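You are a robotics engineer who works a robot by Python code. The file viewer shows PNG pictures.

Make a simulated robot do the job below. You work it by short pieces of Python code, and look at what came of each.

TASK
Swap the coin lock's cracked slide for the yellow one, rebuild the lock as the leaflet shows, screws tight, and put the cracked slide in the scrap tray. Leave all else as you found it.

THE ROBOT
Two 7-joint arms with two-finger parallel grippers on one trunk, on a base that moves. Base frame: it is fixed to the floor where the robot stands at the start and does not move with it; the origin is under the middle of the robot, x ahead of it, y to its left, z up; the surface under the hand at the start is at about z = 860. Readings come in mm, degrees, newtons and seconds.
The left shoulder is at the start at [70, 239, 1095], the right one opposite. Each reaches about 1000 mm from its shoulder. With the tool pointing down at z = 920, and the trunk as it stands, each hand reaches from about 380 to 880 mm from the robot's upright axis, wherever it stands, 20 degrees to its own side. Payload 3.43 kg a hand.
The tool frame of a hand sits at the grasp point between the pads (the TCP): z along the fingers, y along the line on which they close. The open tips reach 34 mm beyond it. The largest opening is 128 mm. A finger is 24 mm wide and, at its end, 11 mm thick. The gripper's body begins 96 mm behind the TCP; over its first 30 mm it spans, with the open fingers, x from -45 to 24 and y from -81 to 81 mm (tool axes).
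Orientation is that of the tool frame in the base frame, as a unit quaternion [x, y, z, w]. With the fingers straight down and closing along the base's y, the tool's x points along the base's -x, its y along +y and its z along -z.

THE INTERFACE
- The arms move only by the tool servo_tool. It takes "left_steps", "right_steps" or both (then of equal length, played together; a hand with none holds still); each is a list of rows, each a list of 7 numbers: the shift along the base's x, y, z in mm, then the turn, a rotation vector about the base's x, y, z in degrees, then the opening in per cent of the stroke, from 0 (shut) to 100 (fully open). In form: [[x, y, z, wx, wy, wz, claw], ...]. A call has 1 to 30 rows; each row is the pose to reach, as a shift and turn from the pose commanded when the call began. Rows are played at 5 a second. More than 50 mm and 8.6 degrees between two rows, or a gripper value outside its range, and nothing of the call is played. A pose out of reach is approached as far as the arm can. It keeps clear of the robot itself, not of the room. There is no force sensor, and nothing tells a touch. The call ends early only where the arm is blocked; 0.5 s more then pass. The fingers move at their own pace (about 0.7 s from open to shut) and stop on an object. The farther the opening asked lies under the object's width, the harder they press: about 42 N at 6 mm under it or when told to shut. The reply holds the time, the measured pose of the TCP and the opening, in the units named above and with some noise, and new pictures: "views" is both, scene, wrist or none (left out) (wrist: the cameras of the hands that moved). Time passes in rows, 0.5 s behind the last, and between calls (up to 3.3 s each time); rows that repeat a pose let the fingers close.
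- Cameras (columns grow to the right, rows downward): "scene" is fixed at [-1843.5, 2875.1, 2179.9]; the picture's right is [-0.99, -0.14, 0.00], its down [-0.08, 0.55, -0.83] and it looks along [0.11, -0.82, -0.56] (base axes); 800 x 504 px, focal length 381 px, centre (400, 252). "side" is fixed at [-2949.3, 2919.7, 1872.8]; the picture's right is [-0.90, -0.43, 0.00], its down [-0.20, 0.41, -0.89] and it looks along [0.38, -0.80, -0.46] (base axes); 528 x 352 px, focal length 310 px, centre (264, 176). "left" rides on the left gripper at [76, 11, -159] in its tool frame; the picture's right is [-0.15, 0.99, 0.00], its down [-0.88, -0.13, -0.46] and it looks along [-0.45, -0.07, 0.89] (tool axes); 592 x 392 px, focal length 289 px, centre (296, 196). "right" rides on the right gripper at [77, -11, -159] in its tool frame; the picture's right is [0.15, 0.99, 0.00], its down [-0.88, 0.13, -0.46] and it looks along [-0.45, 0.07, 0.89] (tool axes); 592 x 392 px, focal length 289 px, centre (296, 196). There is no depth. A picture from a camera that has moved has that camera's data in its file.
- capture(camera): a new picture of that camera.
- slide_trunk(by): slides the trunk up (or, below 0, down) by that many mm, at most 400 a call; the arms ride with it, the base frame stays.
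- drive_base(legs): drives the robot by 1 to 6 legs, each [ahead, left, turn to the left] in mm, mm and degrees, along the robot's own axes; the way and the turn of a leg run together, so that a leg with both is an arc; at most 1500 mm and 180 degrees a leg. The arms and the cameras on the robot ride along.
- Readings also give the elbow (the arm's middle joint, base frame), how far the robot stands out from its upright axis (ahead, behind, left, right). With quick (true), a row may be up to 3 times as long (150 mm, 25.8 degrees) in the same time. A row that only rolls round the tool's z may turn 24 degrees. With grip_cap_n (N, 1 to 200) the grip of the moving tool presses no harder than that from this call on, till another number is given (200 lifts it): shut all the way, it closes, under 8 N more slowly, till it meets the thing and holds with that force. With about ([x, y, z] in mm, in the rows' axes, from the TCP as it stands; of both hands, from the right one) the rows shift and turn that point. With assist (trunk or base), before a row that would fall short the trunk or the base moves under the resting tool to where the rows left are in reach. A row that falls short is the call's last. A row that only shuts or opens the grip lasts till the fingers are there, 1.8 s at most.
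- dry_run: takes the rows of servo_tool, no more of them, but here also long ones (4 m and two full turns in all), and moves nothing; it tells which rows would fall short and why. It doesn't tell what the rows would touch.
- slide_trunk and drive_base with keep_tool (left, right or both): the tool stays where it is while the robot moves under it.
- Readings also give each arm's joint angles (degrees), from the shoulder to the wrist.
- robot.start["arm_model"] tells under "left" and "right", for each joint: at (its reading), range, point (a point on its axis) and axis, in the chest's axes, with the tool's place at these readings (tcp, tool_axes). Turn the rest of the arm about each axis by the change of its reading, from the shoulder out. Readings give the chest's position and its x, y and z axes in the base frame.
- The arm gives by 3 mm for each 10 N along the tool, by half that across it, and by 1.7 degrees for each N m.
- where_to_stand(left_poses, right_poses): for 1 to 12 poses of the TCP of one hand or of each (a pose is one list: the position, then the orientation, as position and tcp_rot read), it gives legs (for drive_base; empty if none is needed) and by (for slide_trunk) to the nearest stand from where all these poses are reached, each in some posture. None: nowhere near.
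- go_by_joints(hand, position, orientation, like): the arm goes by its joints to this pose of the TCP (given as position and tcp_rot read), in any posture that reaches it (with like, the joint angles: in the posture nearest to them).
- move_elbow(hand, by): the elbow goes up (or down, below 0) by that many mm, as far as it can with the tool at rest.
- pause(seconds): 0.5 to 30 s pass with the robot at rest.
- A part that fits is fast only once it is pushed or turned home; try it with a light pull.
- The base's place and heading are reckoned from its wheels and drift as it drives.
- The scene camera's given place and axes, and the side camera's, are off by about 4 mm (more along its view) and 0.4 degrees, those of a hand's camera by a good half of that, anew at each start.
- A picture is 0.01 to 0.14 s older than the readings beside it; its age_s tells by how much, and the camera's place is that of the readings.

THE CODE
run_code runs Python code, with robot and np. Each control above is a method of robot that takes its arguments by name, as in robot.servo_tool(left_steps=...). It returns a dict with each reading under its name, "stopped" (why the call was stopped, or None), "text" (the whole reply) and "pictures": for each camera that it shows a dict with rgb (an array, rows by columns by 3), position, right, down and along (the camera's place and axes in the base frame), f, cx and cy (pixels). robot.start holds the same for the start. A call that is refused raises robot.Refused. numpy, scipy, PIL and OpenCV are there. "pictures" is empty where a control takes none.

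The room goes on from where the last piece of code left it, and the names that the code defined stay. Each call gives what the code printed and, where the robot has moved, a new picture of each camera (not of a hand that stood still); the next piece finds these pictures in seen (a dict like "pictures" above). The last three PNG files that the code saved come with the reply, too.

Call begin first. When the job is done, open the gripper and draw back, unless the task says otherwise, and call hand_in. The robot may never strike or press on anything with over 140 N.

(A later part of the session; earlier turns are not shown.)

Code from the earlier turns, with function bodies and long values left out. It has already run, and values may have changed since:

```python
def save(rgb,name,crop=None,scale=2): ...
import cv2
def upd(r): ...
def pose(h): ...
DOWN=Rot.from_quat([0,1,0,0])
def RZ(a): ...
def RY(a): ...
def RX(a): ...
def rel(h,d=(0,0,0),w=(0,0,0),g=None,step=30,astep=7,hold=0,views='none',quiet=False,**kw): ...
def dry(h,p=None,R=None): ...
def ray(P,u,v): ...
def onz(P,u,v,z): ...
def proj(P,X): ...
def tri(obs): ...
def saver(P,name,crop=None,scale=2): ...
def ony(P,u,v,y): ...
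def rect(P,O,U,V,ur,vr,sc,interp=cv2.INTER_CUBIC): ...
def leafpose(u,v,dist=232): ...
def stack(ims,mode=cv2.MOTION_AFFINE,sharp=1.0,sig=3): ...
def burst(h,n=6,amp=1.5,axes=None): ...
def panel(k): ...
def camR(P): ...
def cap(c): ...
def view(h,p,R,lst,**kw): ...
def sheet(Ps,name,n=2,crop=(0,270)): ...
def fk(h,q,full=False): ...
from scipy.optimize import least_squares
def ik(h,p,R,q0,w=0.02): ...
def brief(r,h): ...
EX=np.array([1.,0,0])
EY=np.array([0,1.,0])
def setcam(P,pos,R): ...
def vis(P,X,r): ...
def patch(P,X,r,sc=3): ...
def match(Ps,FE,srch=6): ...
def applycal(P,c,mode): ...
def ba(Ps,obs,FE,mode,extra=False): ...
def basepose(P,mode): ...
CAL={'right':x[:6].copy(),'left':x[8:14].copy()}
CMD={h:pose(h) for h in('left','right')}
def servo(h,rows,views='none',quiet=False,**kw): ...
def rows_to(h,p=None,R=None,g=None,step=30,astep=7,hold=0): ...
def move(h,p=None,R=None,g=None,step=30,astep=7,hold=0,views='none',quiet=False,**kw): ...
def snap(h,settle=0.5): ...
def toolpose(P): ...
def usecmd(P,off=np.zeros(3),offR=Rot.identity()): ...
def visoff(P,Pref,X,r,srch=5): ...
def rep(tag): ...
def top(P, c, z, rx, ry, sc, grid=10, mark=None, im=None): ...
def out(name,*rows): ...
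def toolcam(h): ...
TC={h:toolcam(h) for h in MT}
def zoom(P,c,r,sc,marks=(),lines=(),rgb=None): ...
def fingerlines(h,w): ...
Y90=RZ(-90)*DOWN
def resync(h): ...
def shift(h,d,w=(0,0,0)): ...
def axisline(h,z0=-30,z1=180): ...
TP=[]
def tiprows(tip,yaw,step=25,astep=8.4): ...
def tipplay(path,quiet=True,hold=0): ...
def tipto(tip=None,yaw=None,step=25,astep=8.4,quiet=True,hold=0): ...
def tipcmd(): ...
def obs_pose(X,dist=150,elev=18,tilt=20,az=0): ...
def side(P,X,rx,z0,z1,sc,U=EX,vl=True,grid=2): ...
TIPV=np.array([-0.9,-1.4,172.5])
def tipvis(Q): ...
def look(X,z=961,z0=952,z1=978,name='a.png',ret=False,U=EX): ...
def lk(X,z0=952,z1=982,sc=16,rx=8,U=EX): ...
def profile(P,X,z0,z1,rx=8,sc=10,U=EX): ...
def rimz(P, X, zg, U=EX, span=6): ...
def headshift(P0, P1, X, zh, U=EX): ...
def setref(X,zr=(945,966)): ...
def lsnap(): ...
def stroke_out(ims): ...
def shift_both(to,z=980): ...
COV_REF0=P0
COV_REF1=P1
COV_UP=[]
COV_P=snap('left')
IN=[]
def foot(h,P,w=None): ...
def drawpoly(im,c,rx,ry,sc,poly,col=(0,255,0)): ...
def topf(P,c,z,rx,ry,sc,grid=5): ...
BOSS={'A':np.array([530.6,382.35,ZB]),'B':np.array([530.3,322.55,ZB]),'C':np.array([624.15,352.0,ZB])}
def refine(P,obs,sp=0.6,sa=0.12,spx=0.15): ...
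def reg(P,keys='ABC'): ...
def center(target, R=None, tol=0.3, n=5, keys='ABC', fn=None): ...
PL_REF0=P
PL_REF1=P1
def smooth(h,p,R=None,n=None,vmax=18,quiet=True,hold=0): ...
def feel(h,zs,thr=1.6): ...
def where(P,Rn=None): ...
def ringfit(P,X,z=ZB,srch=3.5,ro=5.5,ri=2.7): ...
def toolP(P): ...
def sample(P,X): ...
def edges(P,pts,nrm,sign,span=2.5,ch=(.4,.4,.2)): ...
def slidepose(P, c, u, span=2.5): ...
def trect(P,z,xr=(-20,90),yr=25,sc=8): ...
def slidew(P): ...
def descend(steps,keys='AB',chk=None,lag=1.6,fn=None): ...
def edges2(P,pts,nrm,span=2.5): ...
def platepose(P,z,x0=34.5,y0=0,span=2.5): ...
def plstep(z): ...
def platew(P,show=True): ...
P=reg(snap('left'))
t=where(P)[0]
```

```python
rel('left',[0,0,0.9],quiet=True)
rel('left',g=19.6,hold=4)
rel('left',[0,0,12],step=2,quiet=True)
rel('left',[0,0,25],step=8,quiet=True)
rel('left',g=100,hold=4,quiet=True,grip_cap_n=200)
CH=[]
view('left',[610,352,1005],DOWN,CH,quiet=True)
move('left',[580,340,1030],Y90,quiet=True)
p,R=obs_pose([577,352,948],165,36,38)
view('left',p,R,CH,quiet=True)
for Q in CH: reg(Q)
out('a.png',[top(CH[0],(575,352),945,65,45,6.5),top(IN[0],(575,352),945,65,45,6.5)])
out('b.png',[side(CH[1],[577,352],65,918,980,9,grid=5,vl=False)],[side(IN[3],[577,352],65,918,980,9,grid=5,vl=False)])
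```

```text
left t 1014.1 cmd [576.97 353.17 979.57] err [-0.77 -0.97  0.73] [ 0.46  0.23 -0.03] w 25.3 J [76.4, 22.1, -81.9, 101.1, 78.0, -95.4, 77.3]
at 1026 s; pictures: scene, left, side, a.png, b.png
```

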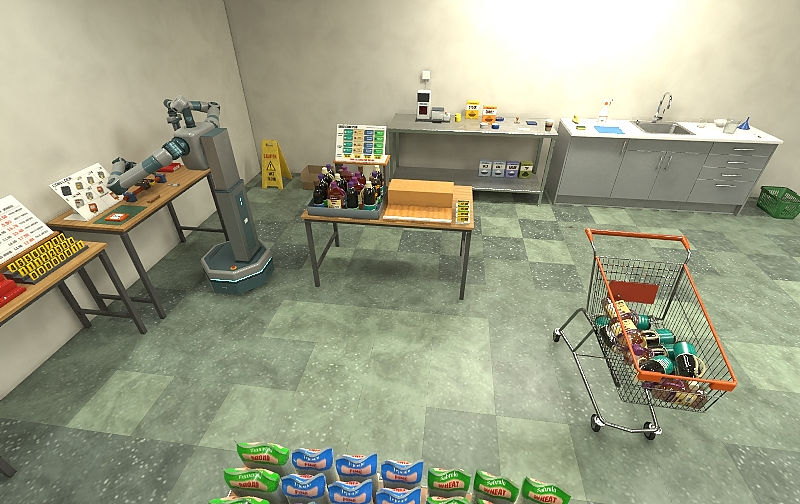

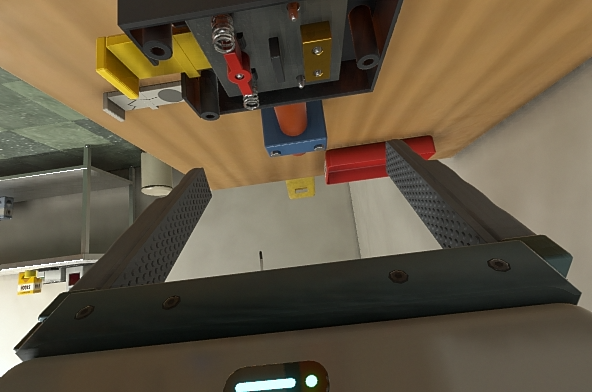

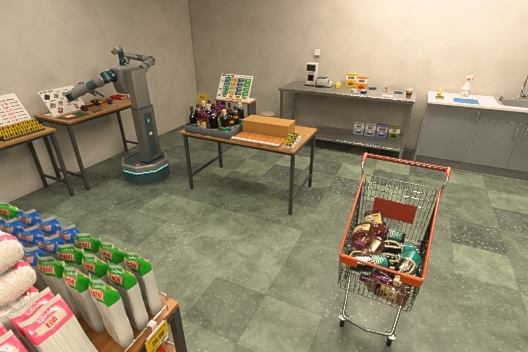

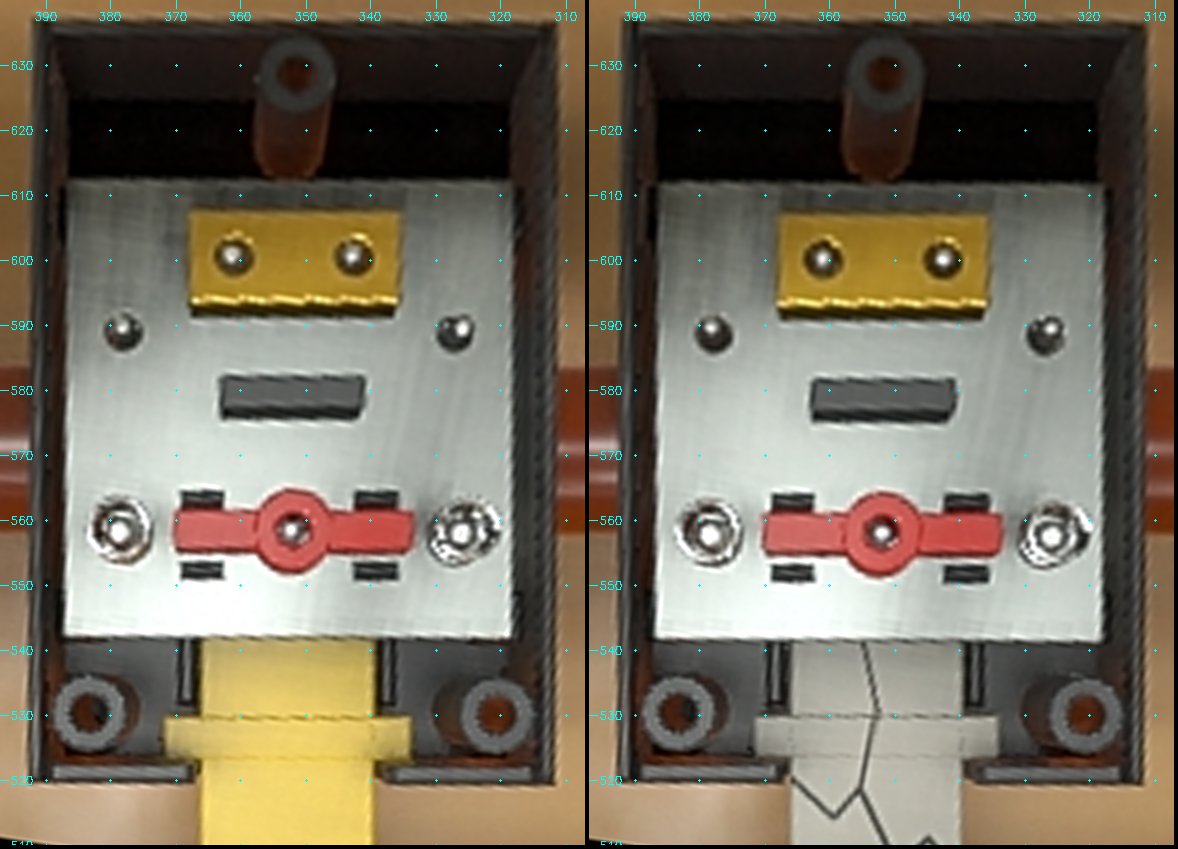

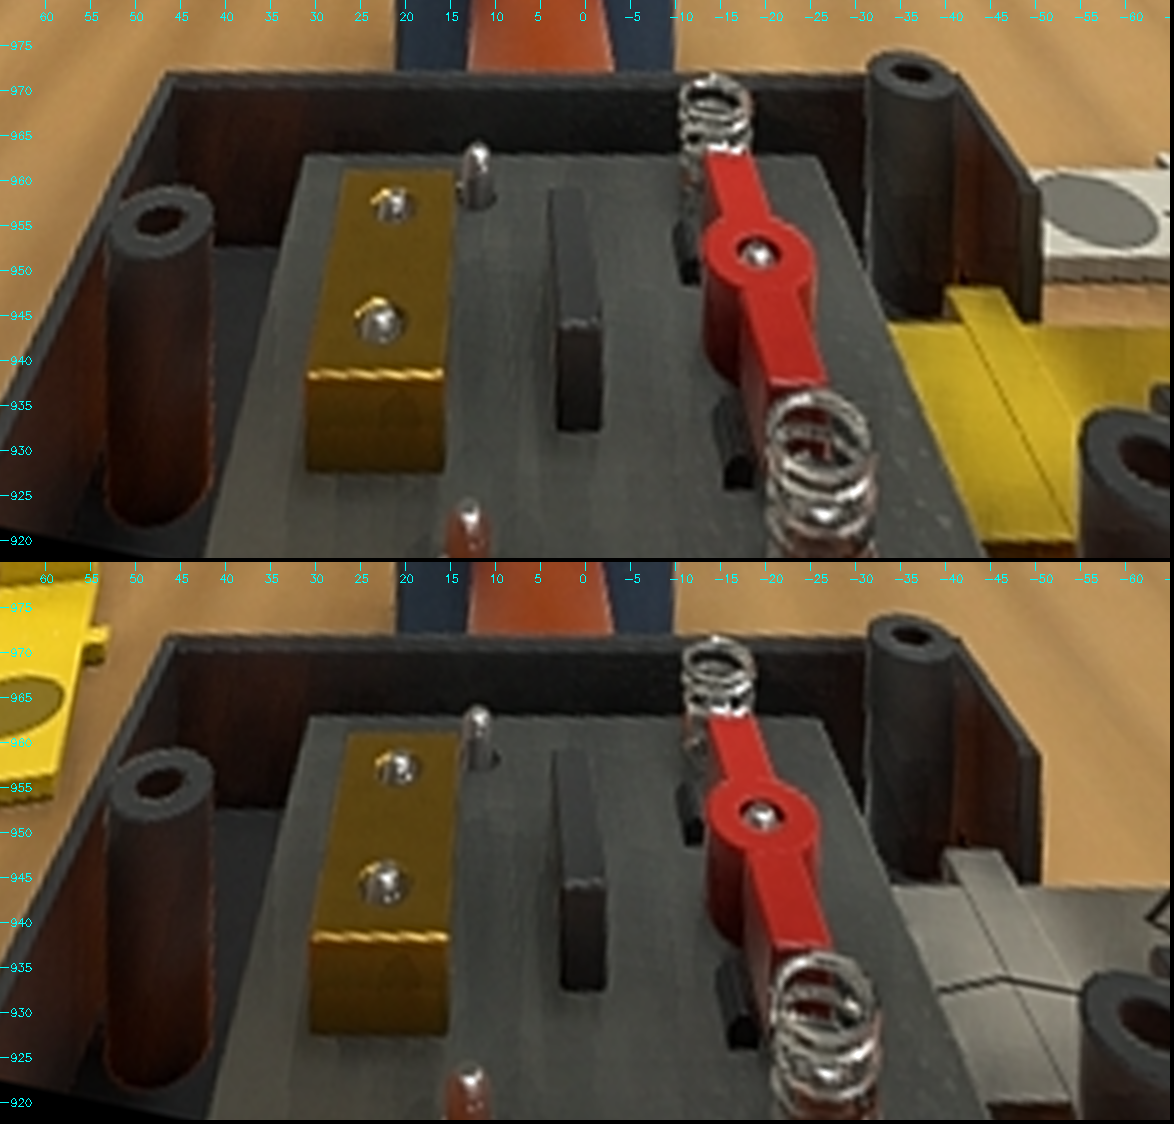

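```python
move('left',[580,345,1040],Y90,quiet=True)
move('left',[577.5,352.3,1020],DOWN,g=88,quiet=True)
REFS=[]
for z in (1020,1003,992,982):
    move('left',[577.5,352.3,z],DOWN,step=8,quiet=True);P=reg(snap('left'));REFS.append(P);print(where(P),P['nreg'])
P=REFS[-1]
BOLT=[]
for a,b in [((58,164),(515,113)),((88,219),(528,42)),((544,90),(87,173)),((529,158),(58,116))]:
    X,e=tri([(P,*a),(IN[2],*b)]);print(X,e);BOLT.append(X)
out('a.png',[top(P,(578,352-d),BOLT[0][2],32,25,7) for d in(-168,168)]+[top(P,(510,352),944,32,25,7)])
```

```text
(array([577.49, 351.47, 986.34]), array([ 0.34,  0.19, -0.27])) 3
(array([577.28, 351.72, 969.33]), array([ 0.4 ,  0.16, -0.24])) 3
(array([577.05, 351.52, 958.7 ]), array([ 0.44,  0.14, -0.28])) 3
(array([577.47, 351.22, 948.42]), array([ 0.39,  0.24, -0.31])) 3
[551.2  172.71 932.5 ] [array([ 1. , -0.1]), array([0.9, 0.2])]
[601.19 171.76 931.51] [array([ 1.5, -0.2]), array([1.7, 0.3])]
[553.5  531.93 931.13] [array([ 1.6, -0. ]), array([ 1.2, -0.3])]
[603.04 530.18 933.06] [array([1.3, 0.1]), array([ 1.2, -0.2])]
at 1037 s; pictures: scene, left, side, a.png
```

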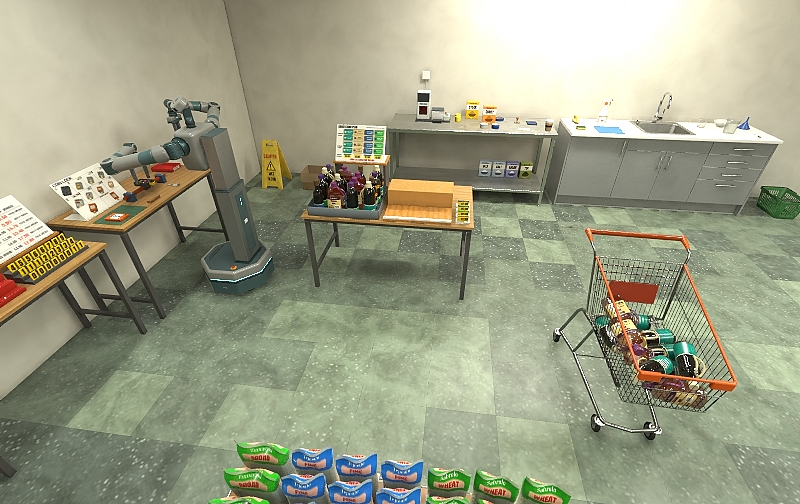

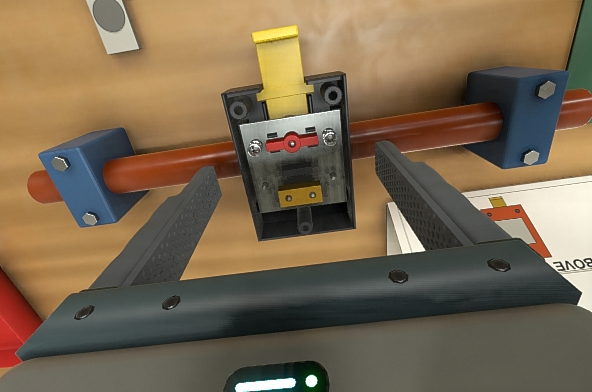

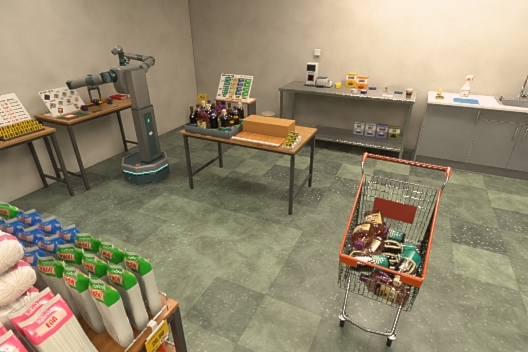

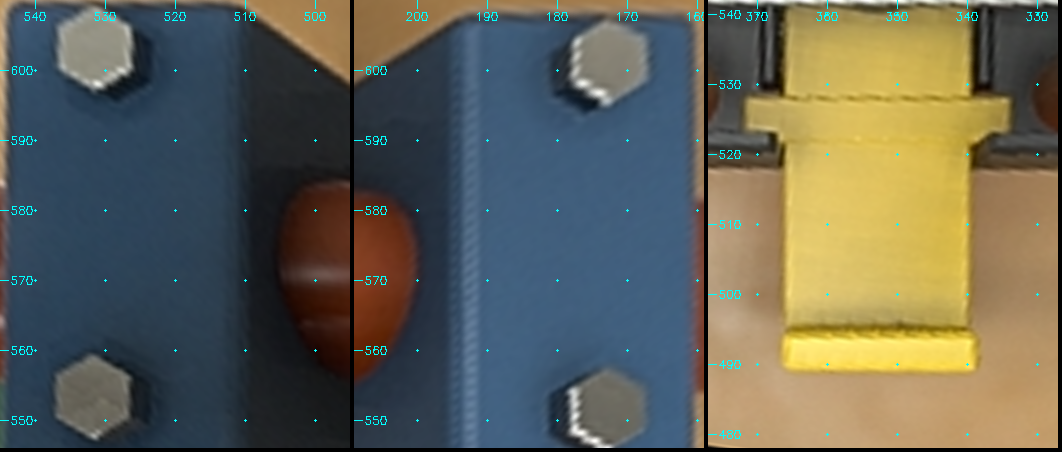

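```python
F2=[(np.array([*b[:2],932.]),8) for b in BOLT]+[(np.array([492,365.,944]),5),(np.array([492,339.5,944]),5)]
def cpatch(P,X,r,sc=4): return rect(P,X,EX,EY,(-r,r),(-r,r),sc).astype(np.float32)
def reg2(P,feats=None,ref=None):
    feats=feats or F2
    ref=ref or min(REFS,key=lambda Q:np.linalg.norm(Q['position']-P['position']))
    obs=[];srch=4
    for X,r in feats:
        c=cv2.matchTemplate(cpatch(P,X,r+srch),cpatch(ref,X,r),cv2.TM_CCOEFF_NORMED);_,mx,_,(a,b)=cv2.minMaxLoc(c)
        if mx<0.8 or not(0<a<c.shape[1]-1 and 0<b<c.shape[0]-1): continue
        da=0.5*(c[b,a-1]-c[b,a+1])/(c[b,a-1]-2*c[b,a]+c[b,a+1]);db=0.5*(c[b-1,a]-c[b+1,a])/(c[b-1,a]-2*c[b,a]+c[b+1,a])
        obs.append((X,proj(P,X+EX*((a+da)/4-srch)-EY*((b+db)/4-srch))))
    P['nreg']=len(obs)
    if obs: refine(P,obs)
    return P
for i in range(3):
    Q=dict(REFS[i]);applycal(Q,CAL['left'],0.55);reg2(Q,ref=REFS[i+1]);print(Q['nreg'],where(Q)[0]-where(REFS[i])[0],where(Q)[1]-where(REFS[i])[1])
def labelpose(P,z=20,x0=0,y0=0,span=3):
    T=toolP(P);s=np.arange(-26,26.1,1.);n=len(s);E={}
    for k,sg in(('x',1),('x',-1),('y',1),('y',-1)):
        pts=np.c_[np.full(n,x0+sg*30),s+y0,np.full(n,z)] if k=='x' else np.c_[s+x0,np.full(n,y0+sg*30),np.full(n,z)]
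        E[k,sg]=edges(T,pts,np.tile((EX if k=='x' else EY)*sg,(n,1)),-1,span,(0,.5,.5))[0]
    def f(a):
        c,sn=np.cos(a[2]),np.sin(a[2]);r=[]
        for (k,sg),e in E.items():
            d=e[:,:2]-a[:2];u=d@[c,sn];v=d@[-sn,c];r.append(u*sg-a[3] if k=='x' else v*sg-a[4])
        return np.concatenate(r)
    a=least_squares(f,[x0,y0,0,30,30],loss='soft_l1',f_scale=0.1).x;a[2]=np.degrees(a[2]);return a
def coverw(P,z=20,show=True):
    a=labelpose(P,z);p,R=toolpose(P);w=p+R.apply([a[0],a[1],z]);yaw=where(P,DOWN)[1][2]-a[2]
    if show: print('   label tool',a,'world',w,'yaw',round(yaw,2))
    return w,yaw
for Q in(COV_REF0,COV_REF1):
    reg2(Q,F2[:4]);print(Q['nreg'],where(Q,DOWN));coverw(Q,toolpose(Q)[0][2]-958)
print(labelpose(COV_P),labelpose(COV_UP[-1]))
Q=COV_REF0
print([ringfit(Q,BOSS[k],z=965,ro=4.2,ri=0.1) for k in'ABC'])
```

```text
6 [ 0.06 -0.01 -0.1 ] [ 0.04 -0.01  0.03]
6 [-0.08 -0.1   0.28] [ 0.05  0.05 -0.06]
6 [-0.03 -0.02 -0.1 ] [-0.05  0.   -0.03]
4 (array([576.55, 351.71, 945.41]), array([ 0.47,  0.25, -0.1 ]))
   label tool [-1.15  0.5   0.09 30.17 30.12] world [577.75 352.11 958.  ] yaw -0.18
4 (array([576.61, 351.69, 945.54]), array([ 0.45,  0.33, -0.08]))
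   label tool [-1.23  0.01  0.04 30.17 30.14] world [577.92 351.6  957.99] yaw -0.12
[-0.57  0.1   0.02 29.94 29.9 ] [-0.58  0.11  0.02 29.92 29.88]
[(array([532.11, 382.54, 965.  ]), 0.3045274019241333), (array([531.59, 323.18, 965.  ]), 0.32059651613235474), (array([622.3 , 352.67, 965.  ]), 0.32178446650505066)]
at 1037 s; pictures: none, as the robot has not moved
```

```python
move('left',[577.5,352.3,1040],DOWN,step=12,quiet=True)
smooth('left',[480,600,1030],vmax=30);smooth('left',[480,800,1000],vmax=30)
move('left',[480,800,935],DOWN,g=79,step=15,hold=3)
for z in (912,901.6,901.6):
    P=snap('left');tp,tR=toolpose(P);a=labelpose(P,tp[2]-881.2,span=4);print(tp,a)
    d=tR.apply([a[0]+0.7,a[1]-0.1,0]);d[2]=z-tp[2];rel('left',d,step=4,quiet=True)
P=snap('left');print(toolpose(P)[0],labelpose(P))
out('a.png',[trect(Q,20,(-65,65),55,5.5) for Q in(COV_P,P)])
```

```text
left t 1046.2 cmd [480. 800. 935.] err [ 0.  -2.3  1.2] [ 0.34  0.23 -0.23] w 100.9 J [64.1, 77.4, -78.0, 110.7, 79.8, -79.8, 33.4]   
[479.8  798.61 936.  ] [-0.93  1.06 -0.1  30.07 30.  ]
[481.19 799.93 912.04] [ 0.47 -0.22 -0.18 29.96 29.91]
[478.55 800.03 901.87] [-1.62 -0.11 -0.16 29.97 29.92]
[479.69 798.9  900.82] [-0.67  0.68 -0.17 30.03 29.96]
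at 1052 s; pictures: scene, left, side, a.png
```

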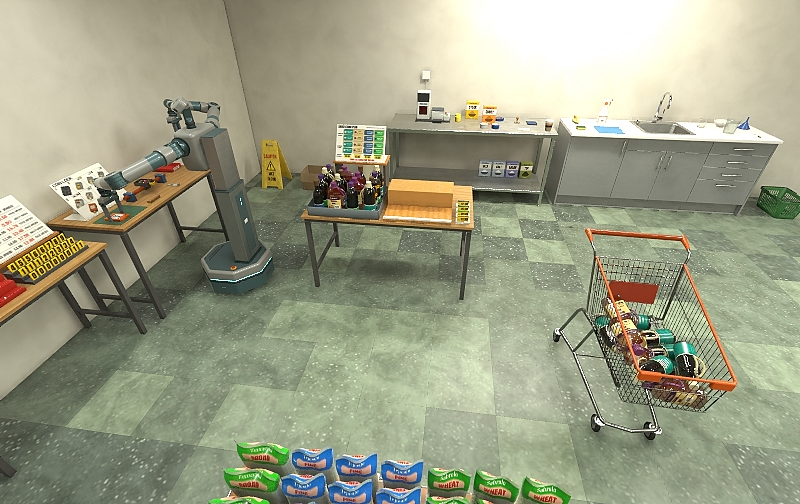

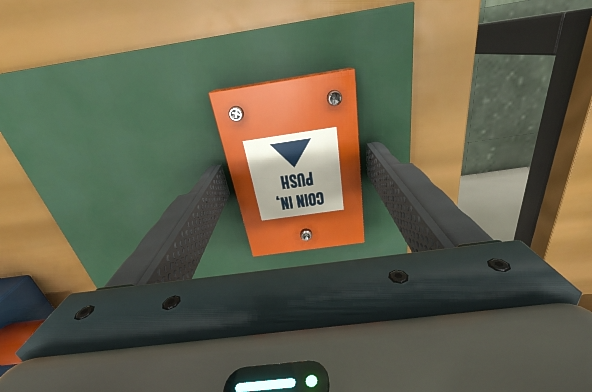

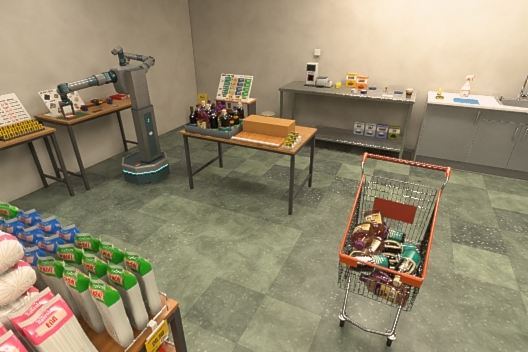

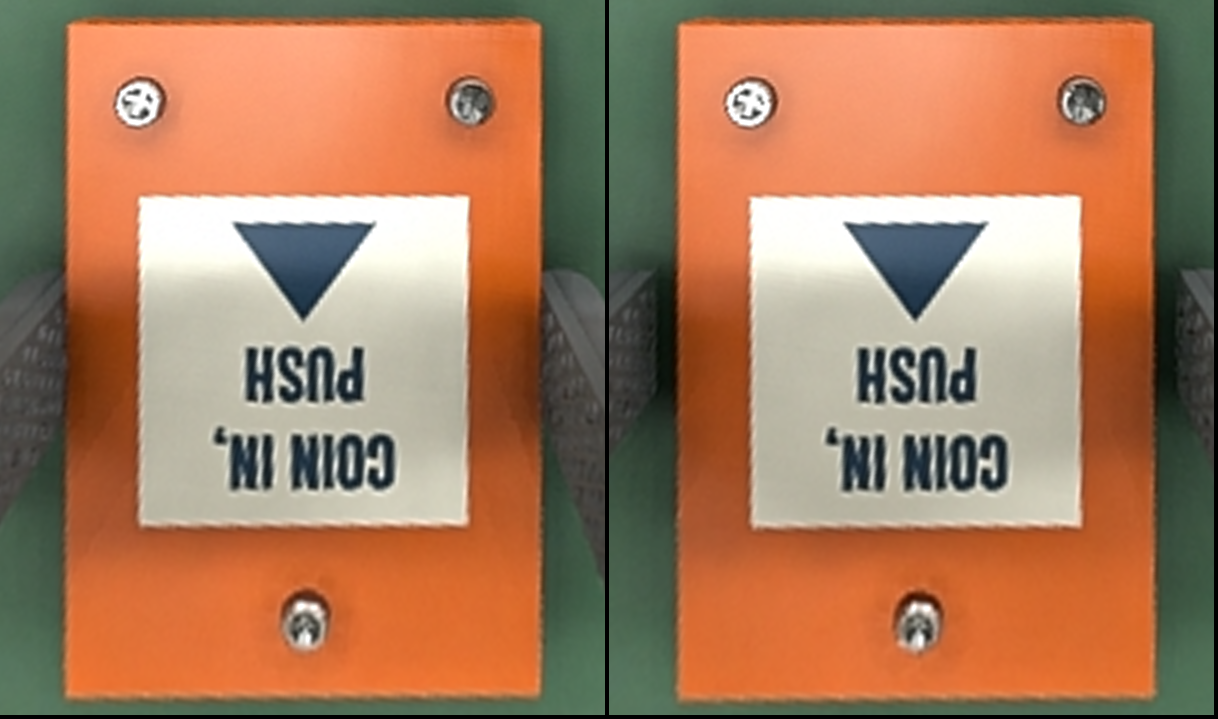

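```python
rel('left',g=50,hold=8,grip_cap_n=20)
rel('left',[0,0,10],step=3,quiet=True)
P=snap('left');print(labelpose(P))
smooth('left',[480,800,1030]);smooth('left',[500,520,1035]);smooth('left',[577,352.5,1025],RZ(-0.05)*DOWN,quiet=False)
P=reg2(snap('left'));print(where(P,DOWN),P['nreg']);coverw(P,20)
```

```text
left t 1054.3 cmd [479.98 800.44 900.29] err [-0.18 -1.54  0.91] [0.34 0.34 0.  ] w 86.9 J [67.5, 76.7, -86.2, 109.2, 78.7, -75.0, 33.8]   
[-0.73  0.09  0.14 30.   29.95]
left t 1068.3 cmd [ 577.   352.5 1025. ] err [-1.7 -0.5  1.4] [-0.   -0.11 -0.06] w 86.9 J [82.3, 22.4, -81.9, 102.4, 83.8, -96.4, 78.9]   
(array([576.47, 351.49, 991.78]), array([ 0.01, -0.04, -0.07])) 6
   label tool [-0.76  0.08  0.13 29.98 29.94] world [ 577.22  351.57 1005.78] yaw -0.19
at 1069 s; pictures: scene, left, side
```

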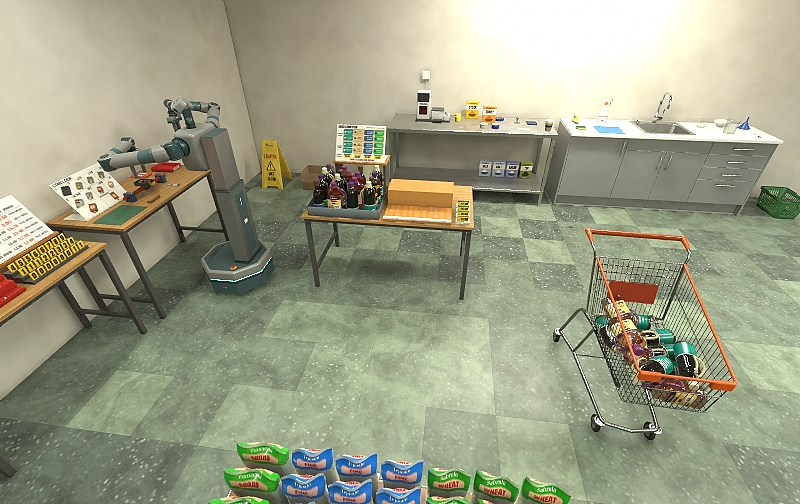

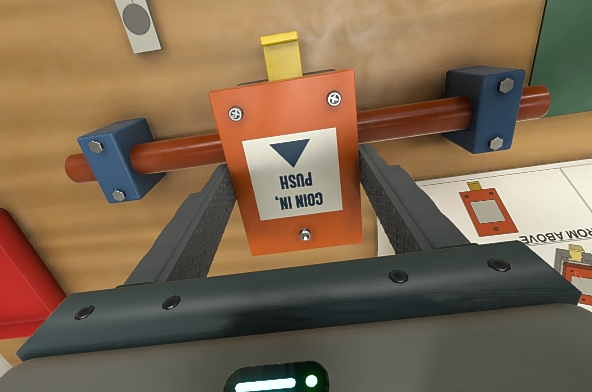

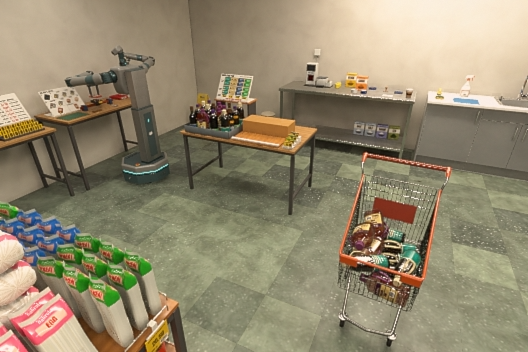

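```python
rel('left',[0,0.6,-20],[0.34,0.34,-0.08],step=6,quiet=True)
P=descend([(576.5,352.1,z) for z in(965,960,957,954.5)],chk=coverw,fn=reg2)
P=center([576.5,352.1,954.5],n=5,fn=reg2,tol=0.35);coverw(P)
out('a.png',[trect(P,20,(-65,95),55,5)])
```

```text
(576.5, 352.1, 965) tips [576.23 351.44 964.17] [0.33 0.32 0.09] 6 zlag 0.03
   label tool [-0.75  0.08  0.12 29.98 29.94] world [577.15 351.36 978.16] yaw -0.16
(576.5, 352.1, 960) tips [575.93 352.9  961.25] [0.36 0.36 0.03] 6 zlag 1.13
   label tool [-0.76  0.08  0.12 29.98 29.94] world [576.86 352.81 975.24] yaw -0.22
(576.5, 352.1, 957) tips [577.27 352.04 956.83] [0.39 0.31 0.06] 6 zlag 0.8
   label tool [-0.75  0.08  0.13 29.98 29.94] world [578.18 351.94 970.82] yaw -0.2
(576.5, 352.1, 954.5) tips [576.   352.48 954.59] [0.41 0.32 0.05] 6 zlag 0.89
   label tool [-0.76  0.08  0.13 29.98 29.93] world [576.92 352.38 968.58] yaw -0.21
tips [575.99 352.45 954.61] rot [0.41 0.35 0.05] n 6
tips [576.86 351.67 954.45] rot [0.39 0.31 0.04] n 6
tips [576.05 352.23 954.18] rot [0.36 0.3  0.04] n 6
tips [576.1  352.05 955.08] rot [0.38 0.29 0.07] n 6
tips [577.1  351.98 954.02] rot [0.38 0.31 0.04] n 6
   label tool [-0.75  0.08  0.12 29.98 29.94] world [578.01 351.89 968.01] yaw -0.21
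at 1084 s; pictures: scene, left, side, a.png
```

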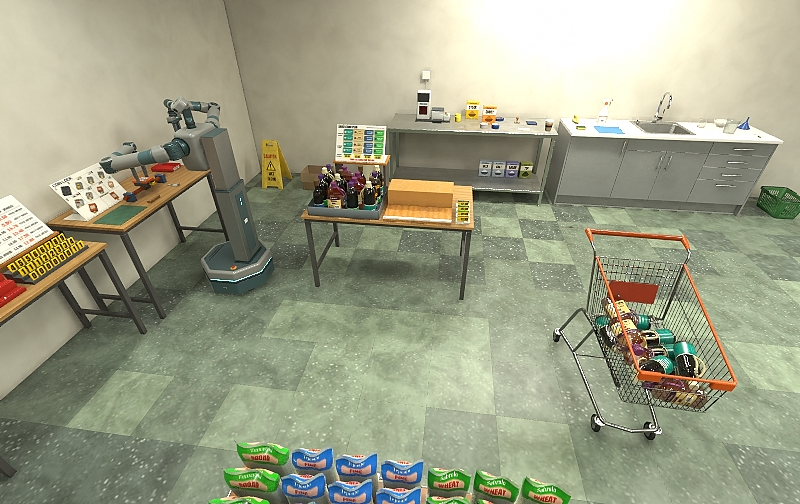

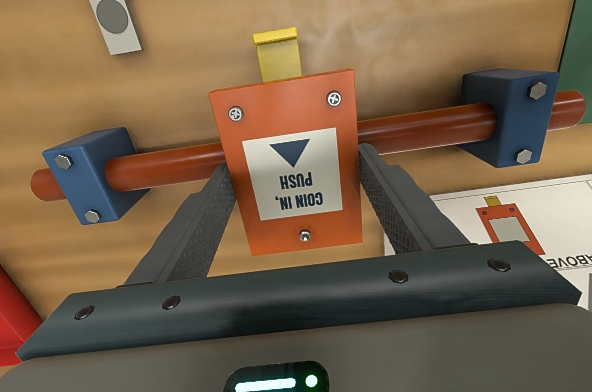

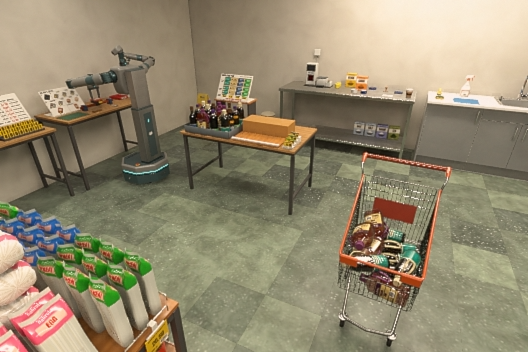

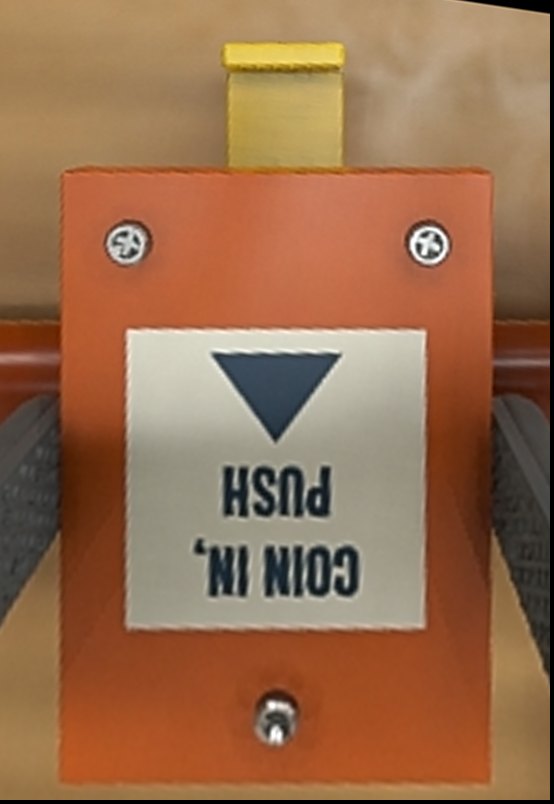

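```python
ims=[]
def chk(P):
    coverw(P);ims.append(np.vstack([rect(toolP(P),np.array([x,y,17.]),EY,EX,(-9,9),(-10,8),12) for x,y in((46,-30),(46,30),(-48,0))]))
P=descend([(576.4,352.25,z) for z in(952.6,951.2,949.8,948.4,947,945.6)],chk=chk,fn=reg2,lag=1.4)
out('a.png',ims)
```

```text
(576.4, 352.25, 952.6) tips [575.86 352.61 952.74] [0.35 0.34 0.02] 6 zlag 0.75
   label tool [-0.75  0.08  0.12 29.98 29.94] world [576.78 352.53 966.73] yaw -0.23
(576.4, 352.25, 951.2) tips [576.86 352.6  951.46] [ 0.32  0.37 -0.01] 6 zlag 0.9
   label tool [-0.75  0.08  0.12 29.98 29.93] world [577.78 352.51 965.45] yaw -0.26
(576.4, 352.25, 949.8) tips [575.93 352.23 950.13] [0.34 0.38 0.02] 6 zlag 1.05
   label tool [-0.76  0.08  0.12 29.98 29.93] world [576.86 352.14 964.11] yaw -0.24
(576.4, 352.25, 948.4) tips [576.63 352.14 948.54] [0.32 0.35 0.01] 6 zlag 1.19
   label tool [-0.76  0.08  0.13 29.87 29.94] world [577.56 352.05 962.53] yaw -0.25
(576.4, 352.25, 947) tips [576.61 352.01 946.25] [ 0.32  0.37 -0.01] 6 zlag 0.45
   label tool [-0.75  0.08  0.11 29.99 29.93] world [577.54 351.92 960.24] yaw -0.25
(576.4, 352.25, 945.6) tips [576.6  352.   946.29] [ 0.31  0.38 -0.  ] 6 zlag 1.13
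   label tool [-0.75  0.08  0.12 30.   29.94] world [577.53 351.92 960.28] yaw -0.25
at 1094 s; pictures: scene, left, side, a.png
```

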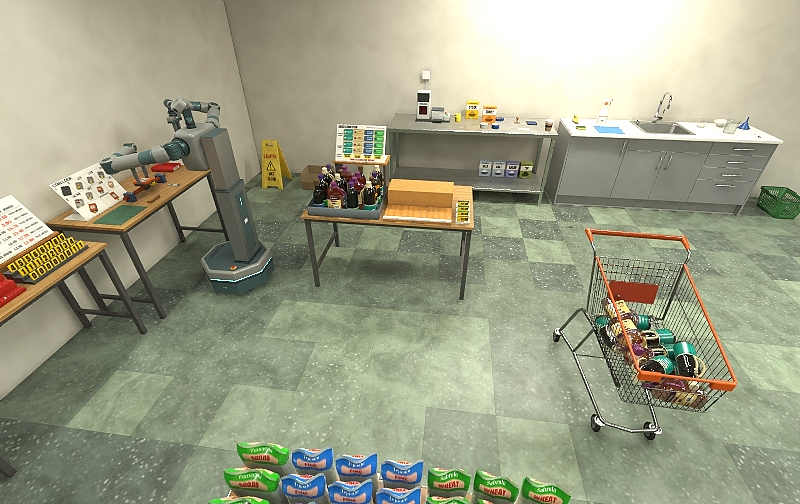

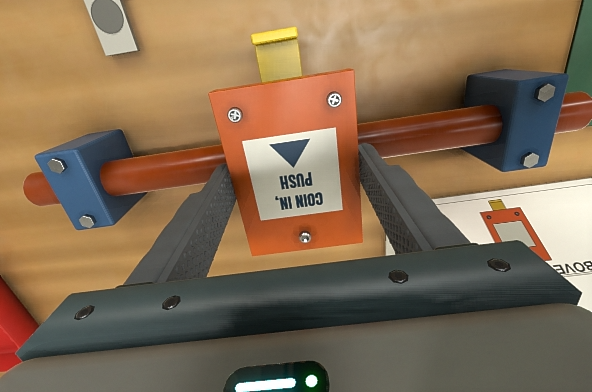

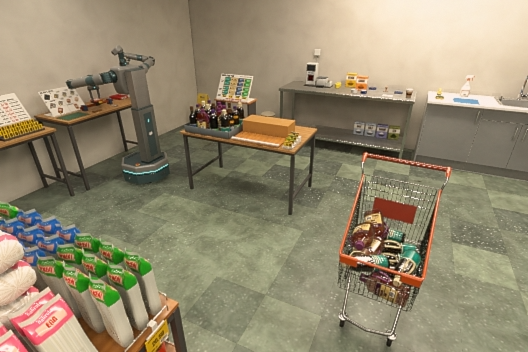

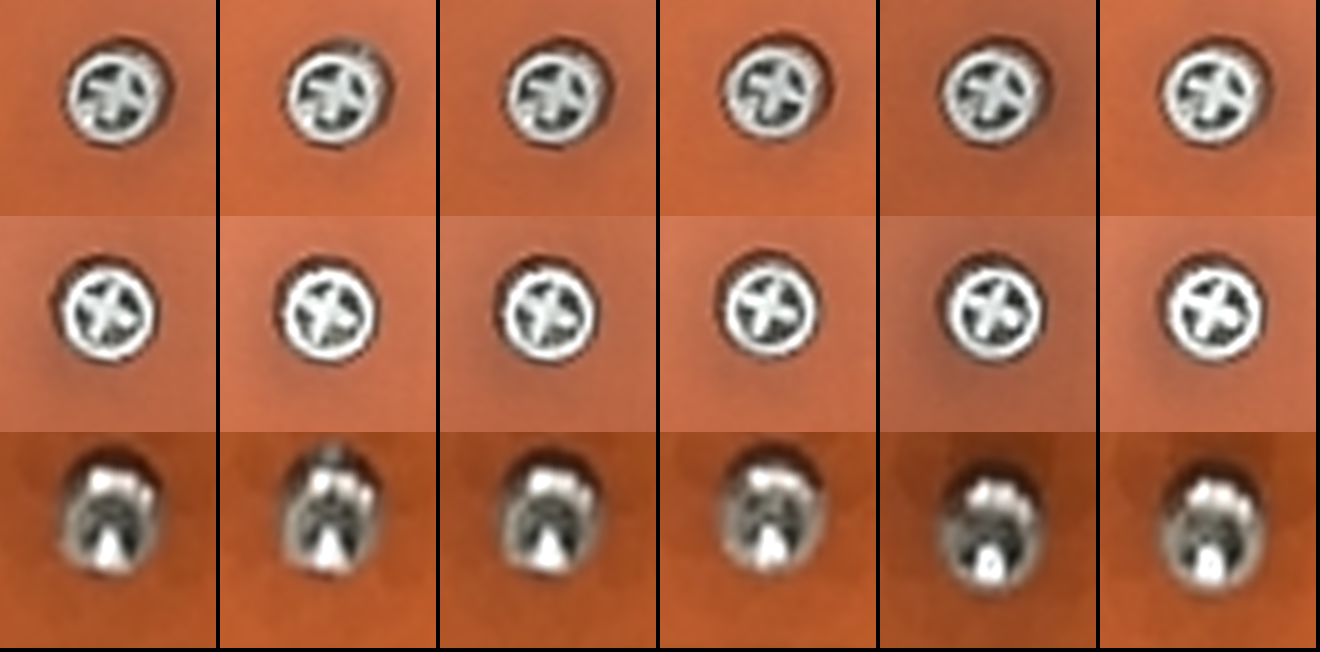

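```python
ims=[]
for i in range(2):
    rel('left',[0,0,-1.3],step=1.5,quiet=True);P=reg2(snap('left'));t=where(P)[0];print(t,t[2]-(CMD['left'][0][2]-34));chk(P)
print(where(COV_REF1)[0])
out('a.png',ims+[np.vstack([rect(toolP(COV_REF1),np.array([x,y,17.]),EY,EX,(-9,9),(-10,8),12) for x,y in((46,-30),(46,30),(-48,0))])])
```

```text
[576.   352.06 945.21] 1.3601016477488201
   label tool [-0.76  0.08  0.14 30.   29.93] world [576.85 352.   959.21] yaw -0.34
[576.05 352.19 945.2 ] 2.650337694726659
   label tool [-0.76  0.08  0.14 30.01 29.93] world [576.91 352.12 959.2 ] yaw -0.32
[576.61 351.69 945.54]
at 1096 s; pictures: scene, side, a.png
```

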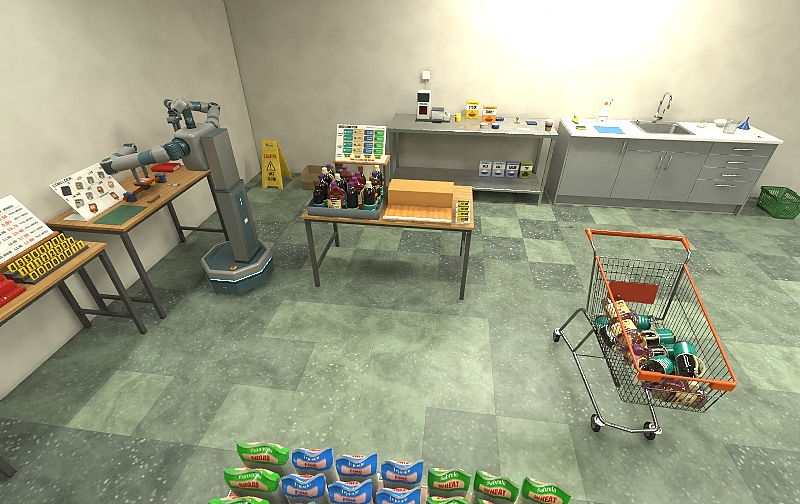

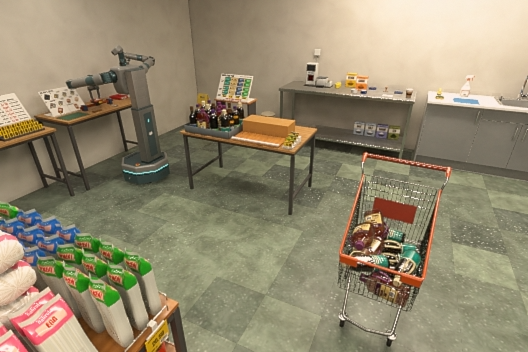

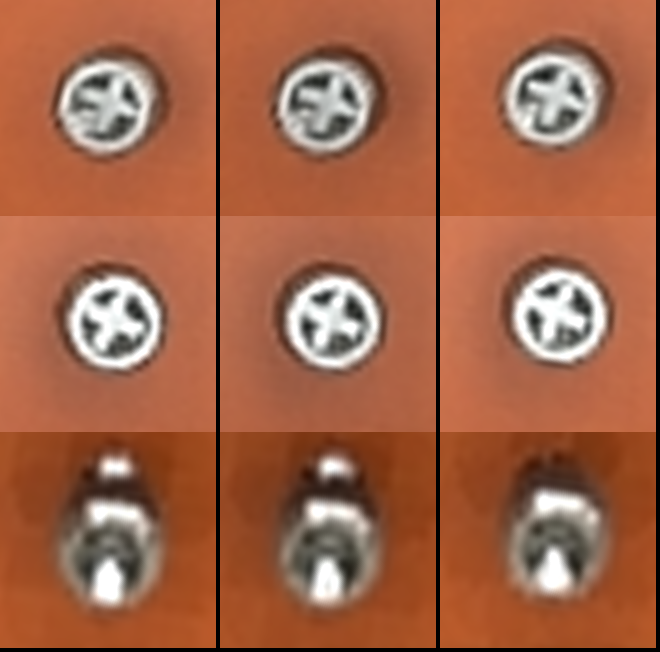

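```python
rel('left',[0,0,1.5],quiet=True)
rel('left',g=80,hold=4,quiet=True)
rel('left',[0,0,50],step=8,quiet=True)
rel('left',g=100,hold=3,quiet=True,grip_cap_n=200)
P=reg2(snap('left'));COV_BACK=P;print(where(P,DOWN));coverw(P,toolpose(P)[0][2]-959)
move('left',[560,390,1070],Y90,quiet=True)
SCR={k:BOSS[k][:2].copy() for k in BOSS};X=SCR['A']
p,R=obs_pose([*X,961],160,20,20)
move('left',p+[0,0,30],R,quiet=True);move('left',p,R,step=15)
tipto([530,150,1010],30,quiet=False)
tipto([530,280,990],60,quiet=False)
tipto([530.6,383,985],60,step=15)
tipto([530.9,383,970],60,step=6,quiet=False)
look(X,z=965,z0=955,z1=990)
```

```text
(array([575.83, 353.36, 993.59]), array([ 0.73,  0.61, -0.14]))
   label tool [-1.58 -1.51  0.04 30.09 30.  ] world [577.04 352.28 958.97] yaw -0.18
left t 1108.1 cmd [ 530.6   356.74 1032.5 ] err [-1.6   0.56  0.  ] [ 0.1  -0.31  0.12] w 127.7 J [45.2, 46.3, -55.2, 112.5, 111.8, -46.1, -53.1]   
right t 1111.4 cmd [ 528.69  150.86 1182.5 ] err [1.71 1.24 0.4 ] [-0.11 -0.03 -0.2 ] w 28.5 J [105.2, 36.8, -87.6, 113.1, -74.4, 95.7, -132.4]   
right t 1113.3 cmd [ 528.44  280.09 1162.5 ] err [ 2.16 -0.79 -0.8 ] [-0.23  0.4  -0.1 ] w 28.5 J [102.3, 19.9, -86.8, 105.8, -76.8, 94.0, -153.1]   
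right t 1116.8 cmd [ 529.34  383.09 1142.5 ] err [ 1.16  0.81 -0.1 ] [-0.06  0.1  -0.25] w 28.5 J [101.3, 6.5, -88.2, 95.8, -78.6, 91.9, -150.0]   
tipcmd [530.9 383.  970. ] tipvis [530.82 384.2  969.11] yaw 60.0
at 1117 s; pictures: scene, right, left, side, a.png
```

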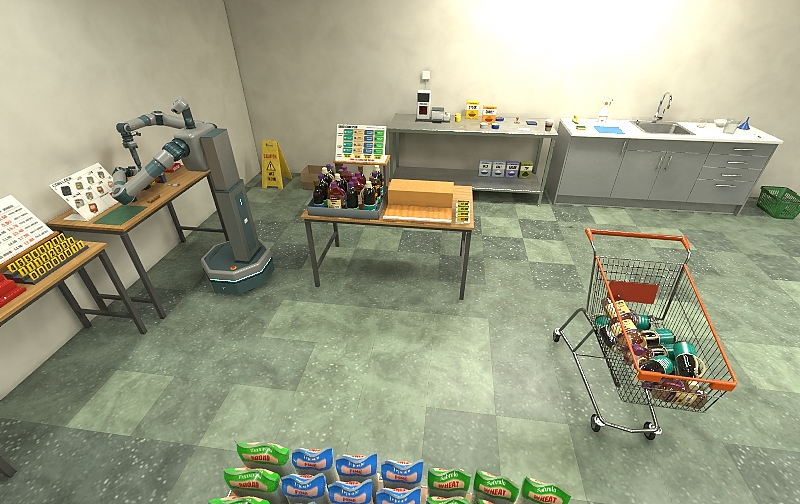

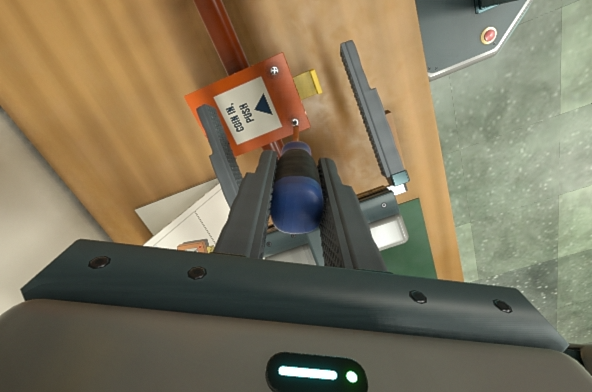

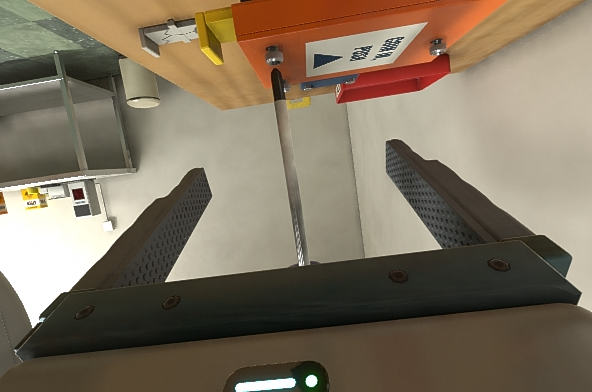

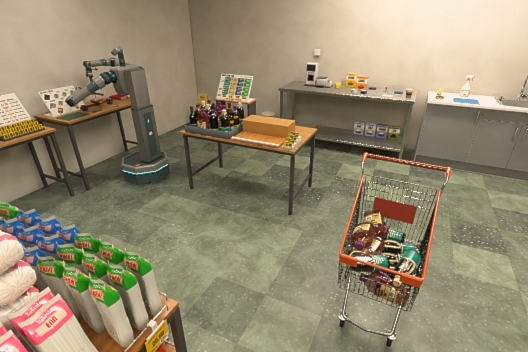

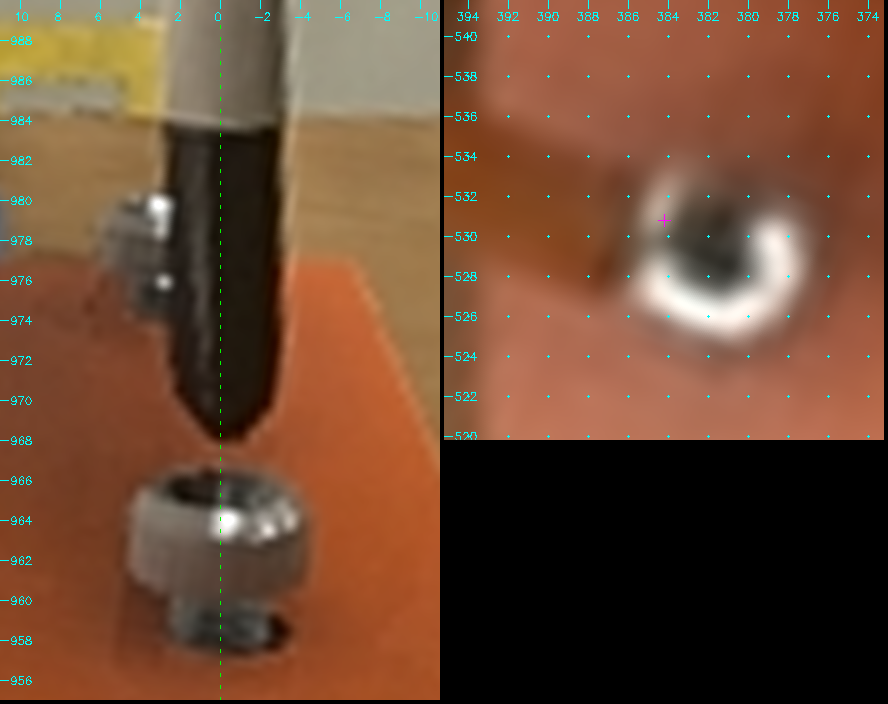

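```python
tipto([530.9,383,980],60,step=6)
tipto([545,383,980],60,step=8)
Q=snap('right')
mk=[proj(TC['right'],TIPV)]
out('a.png',[zoom(q,(296,135),(16,22),14,marks=mk) for q in(TP[5][2],Q)]+[zoom(q,(296,185),(45,60),5) for q in(TP[5][2],Q)])
```

```text
at 1119 s; pictures: scene, right, side, a.png
```

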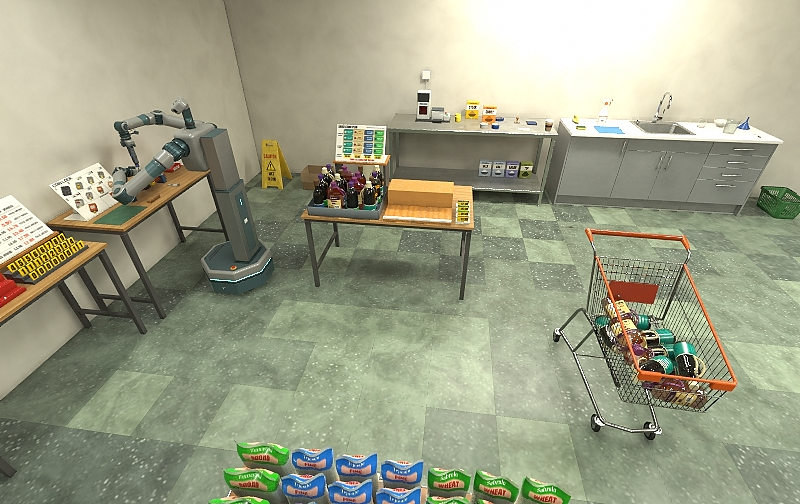

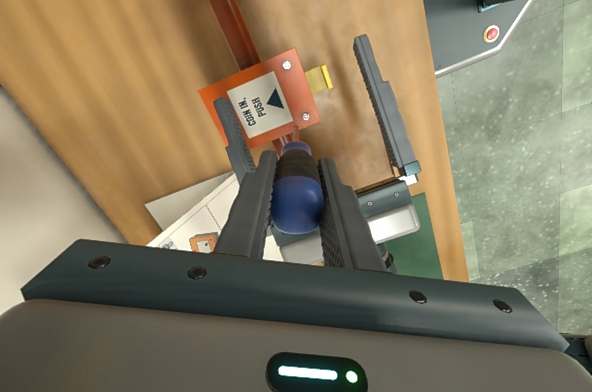

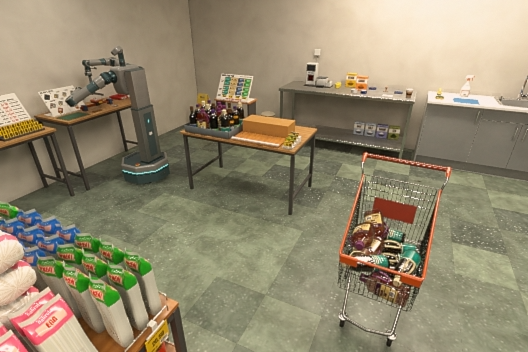

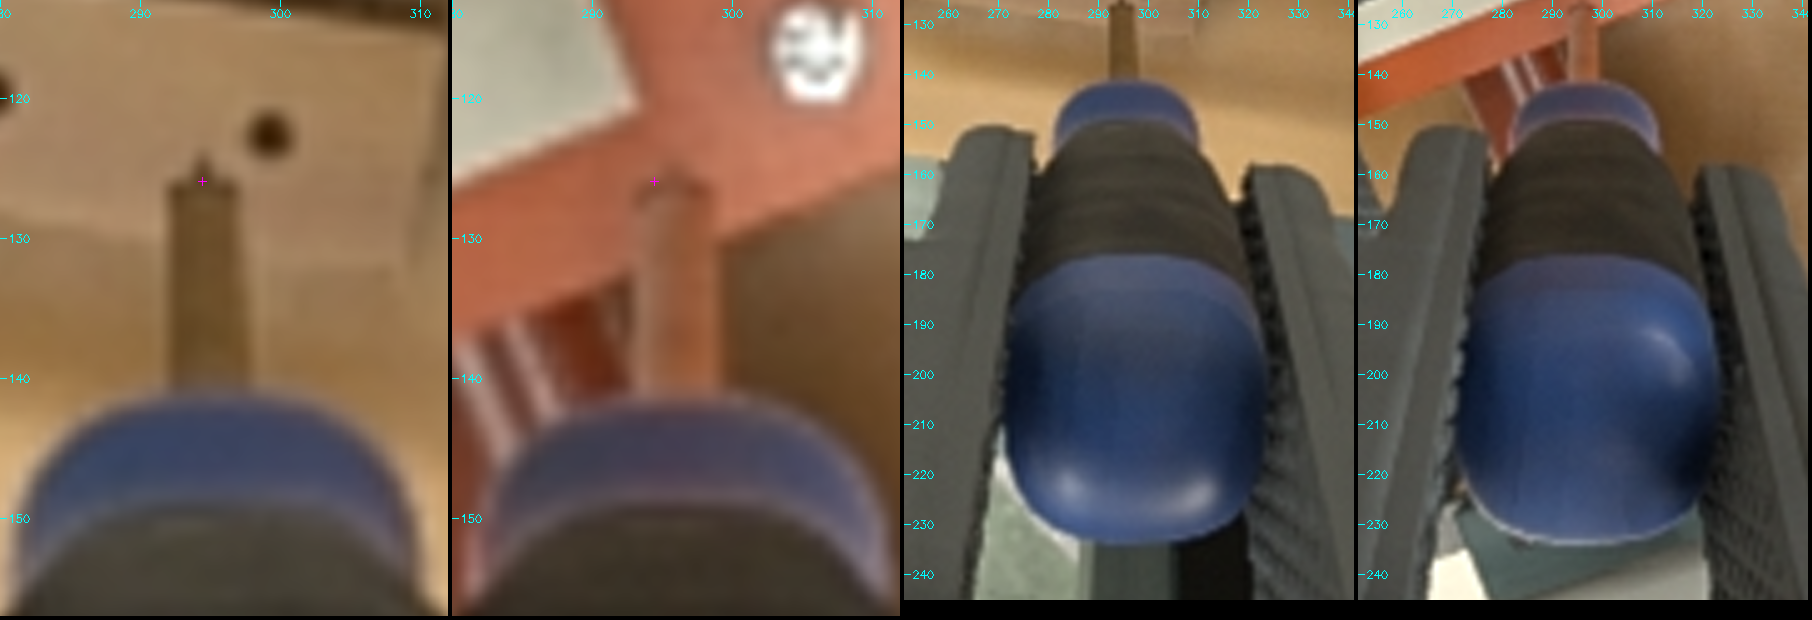

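```python
TIP=np.array([-0.7,0.1,172.5]);TIPV=np.array([-0.9,0.1,172.5])
tipto([530.0,382.0,980],60,step=8)
tipto([530.0,382.0,969.5],60,step=6,quiet=False)
look(X,z=965.3,z0=955,z1=990)
```

```text
right t 1121.2 cmd [ 529.74  381.34 1142.  ] err [-0.74 -0.44 -0.2 ] [-0.06  0.1  -0.25] w 28.5 J [101.1, 6.9, -87.8, 96.3, -78.8, 92.2, -149.9]   
tipcmd [530.  382.  969.5] tipvis [529.12 382.46 969.62] yaw 60.0
at 1122 s; pictures: scene, right, side, a.png
```

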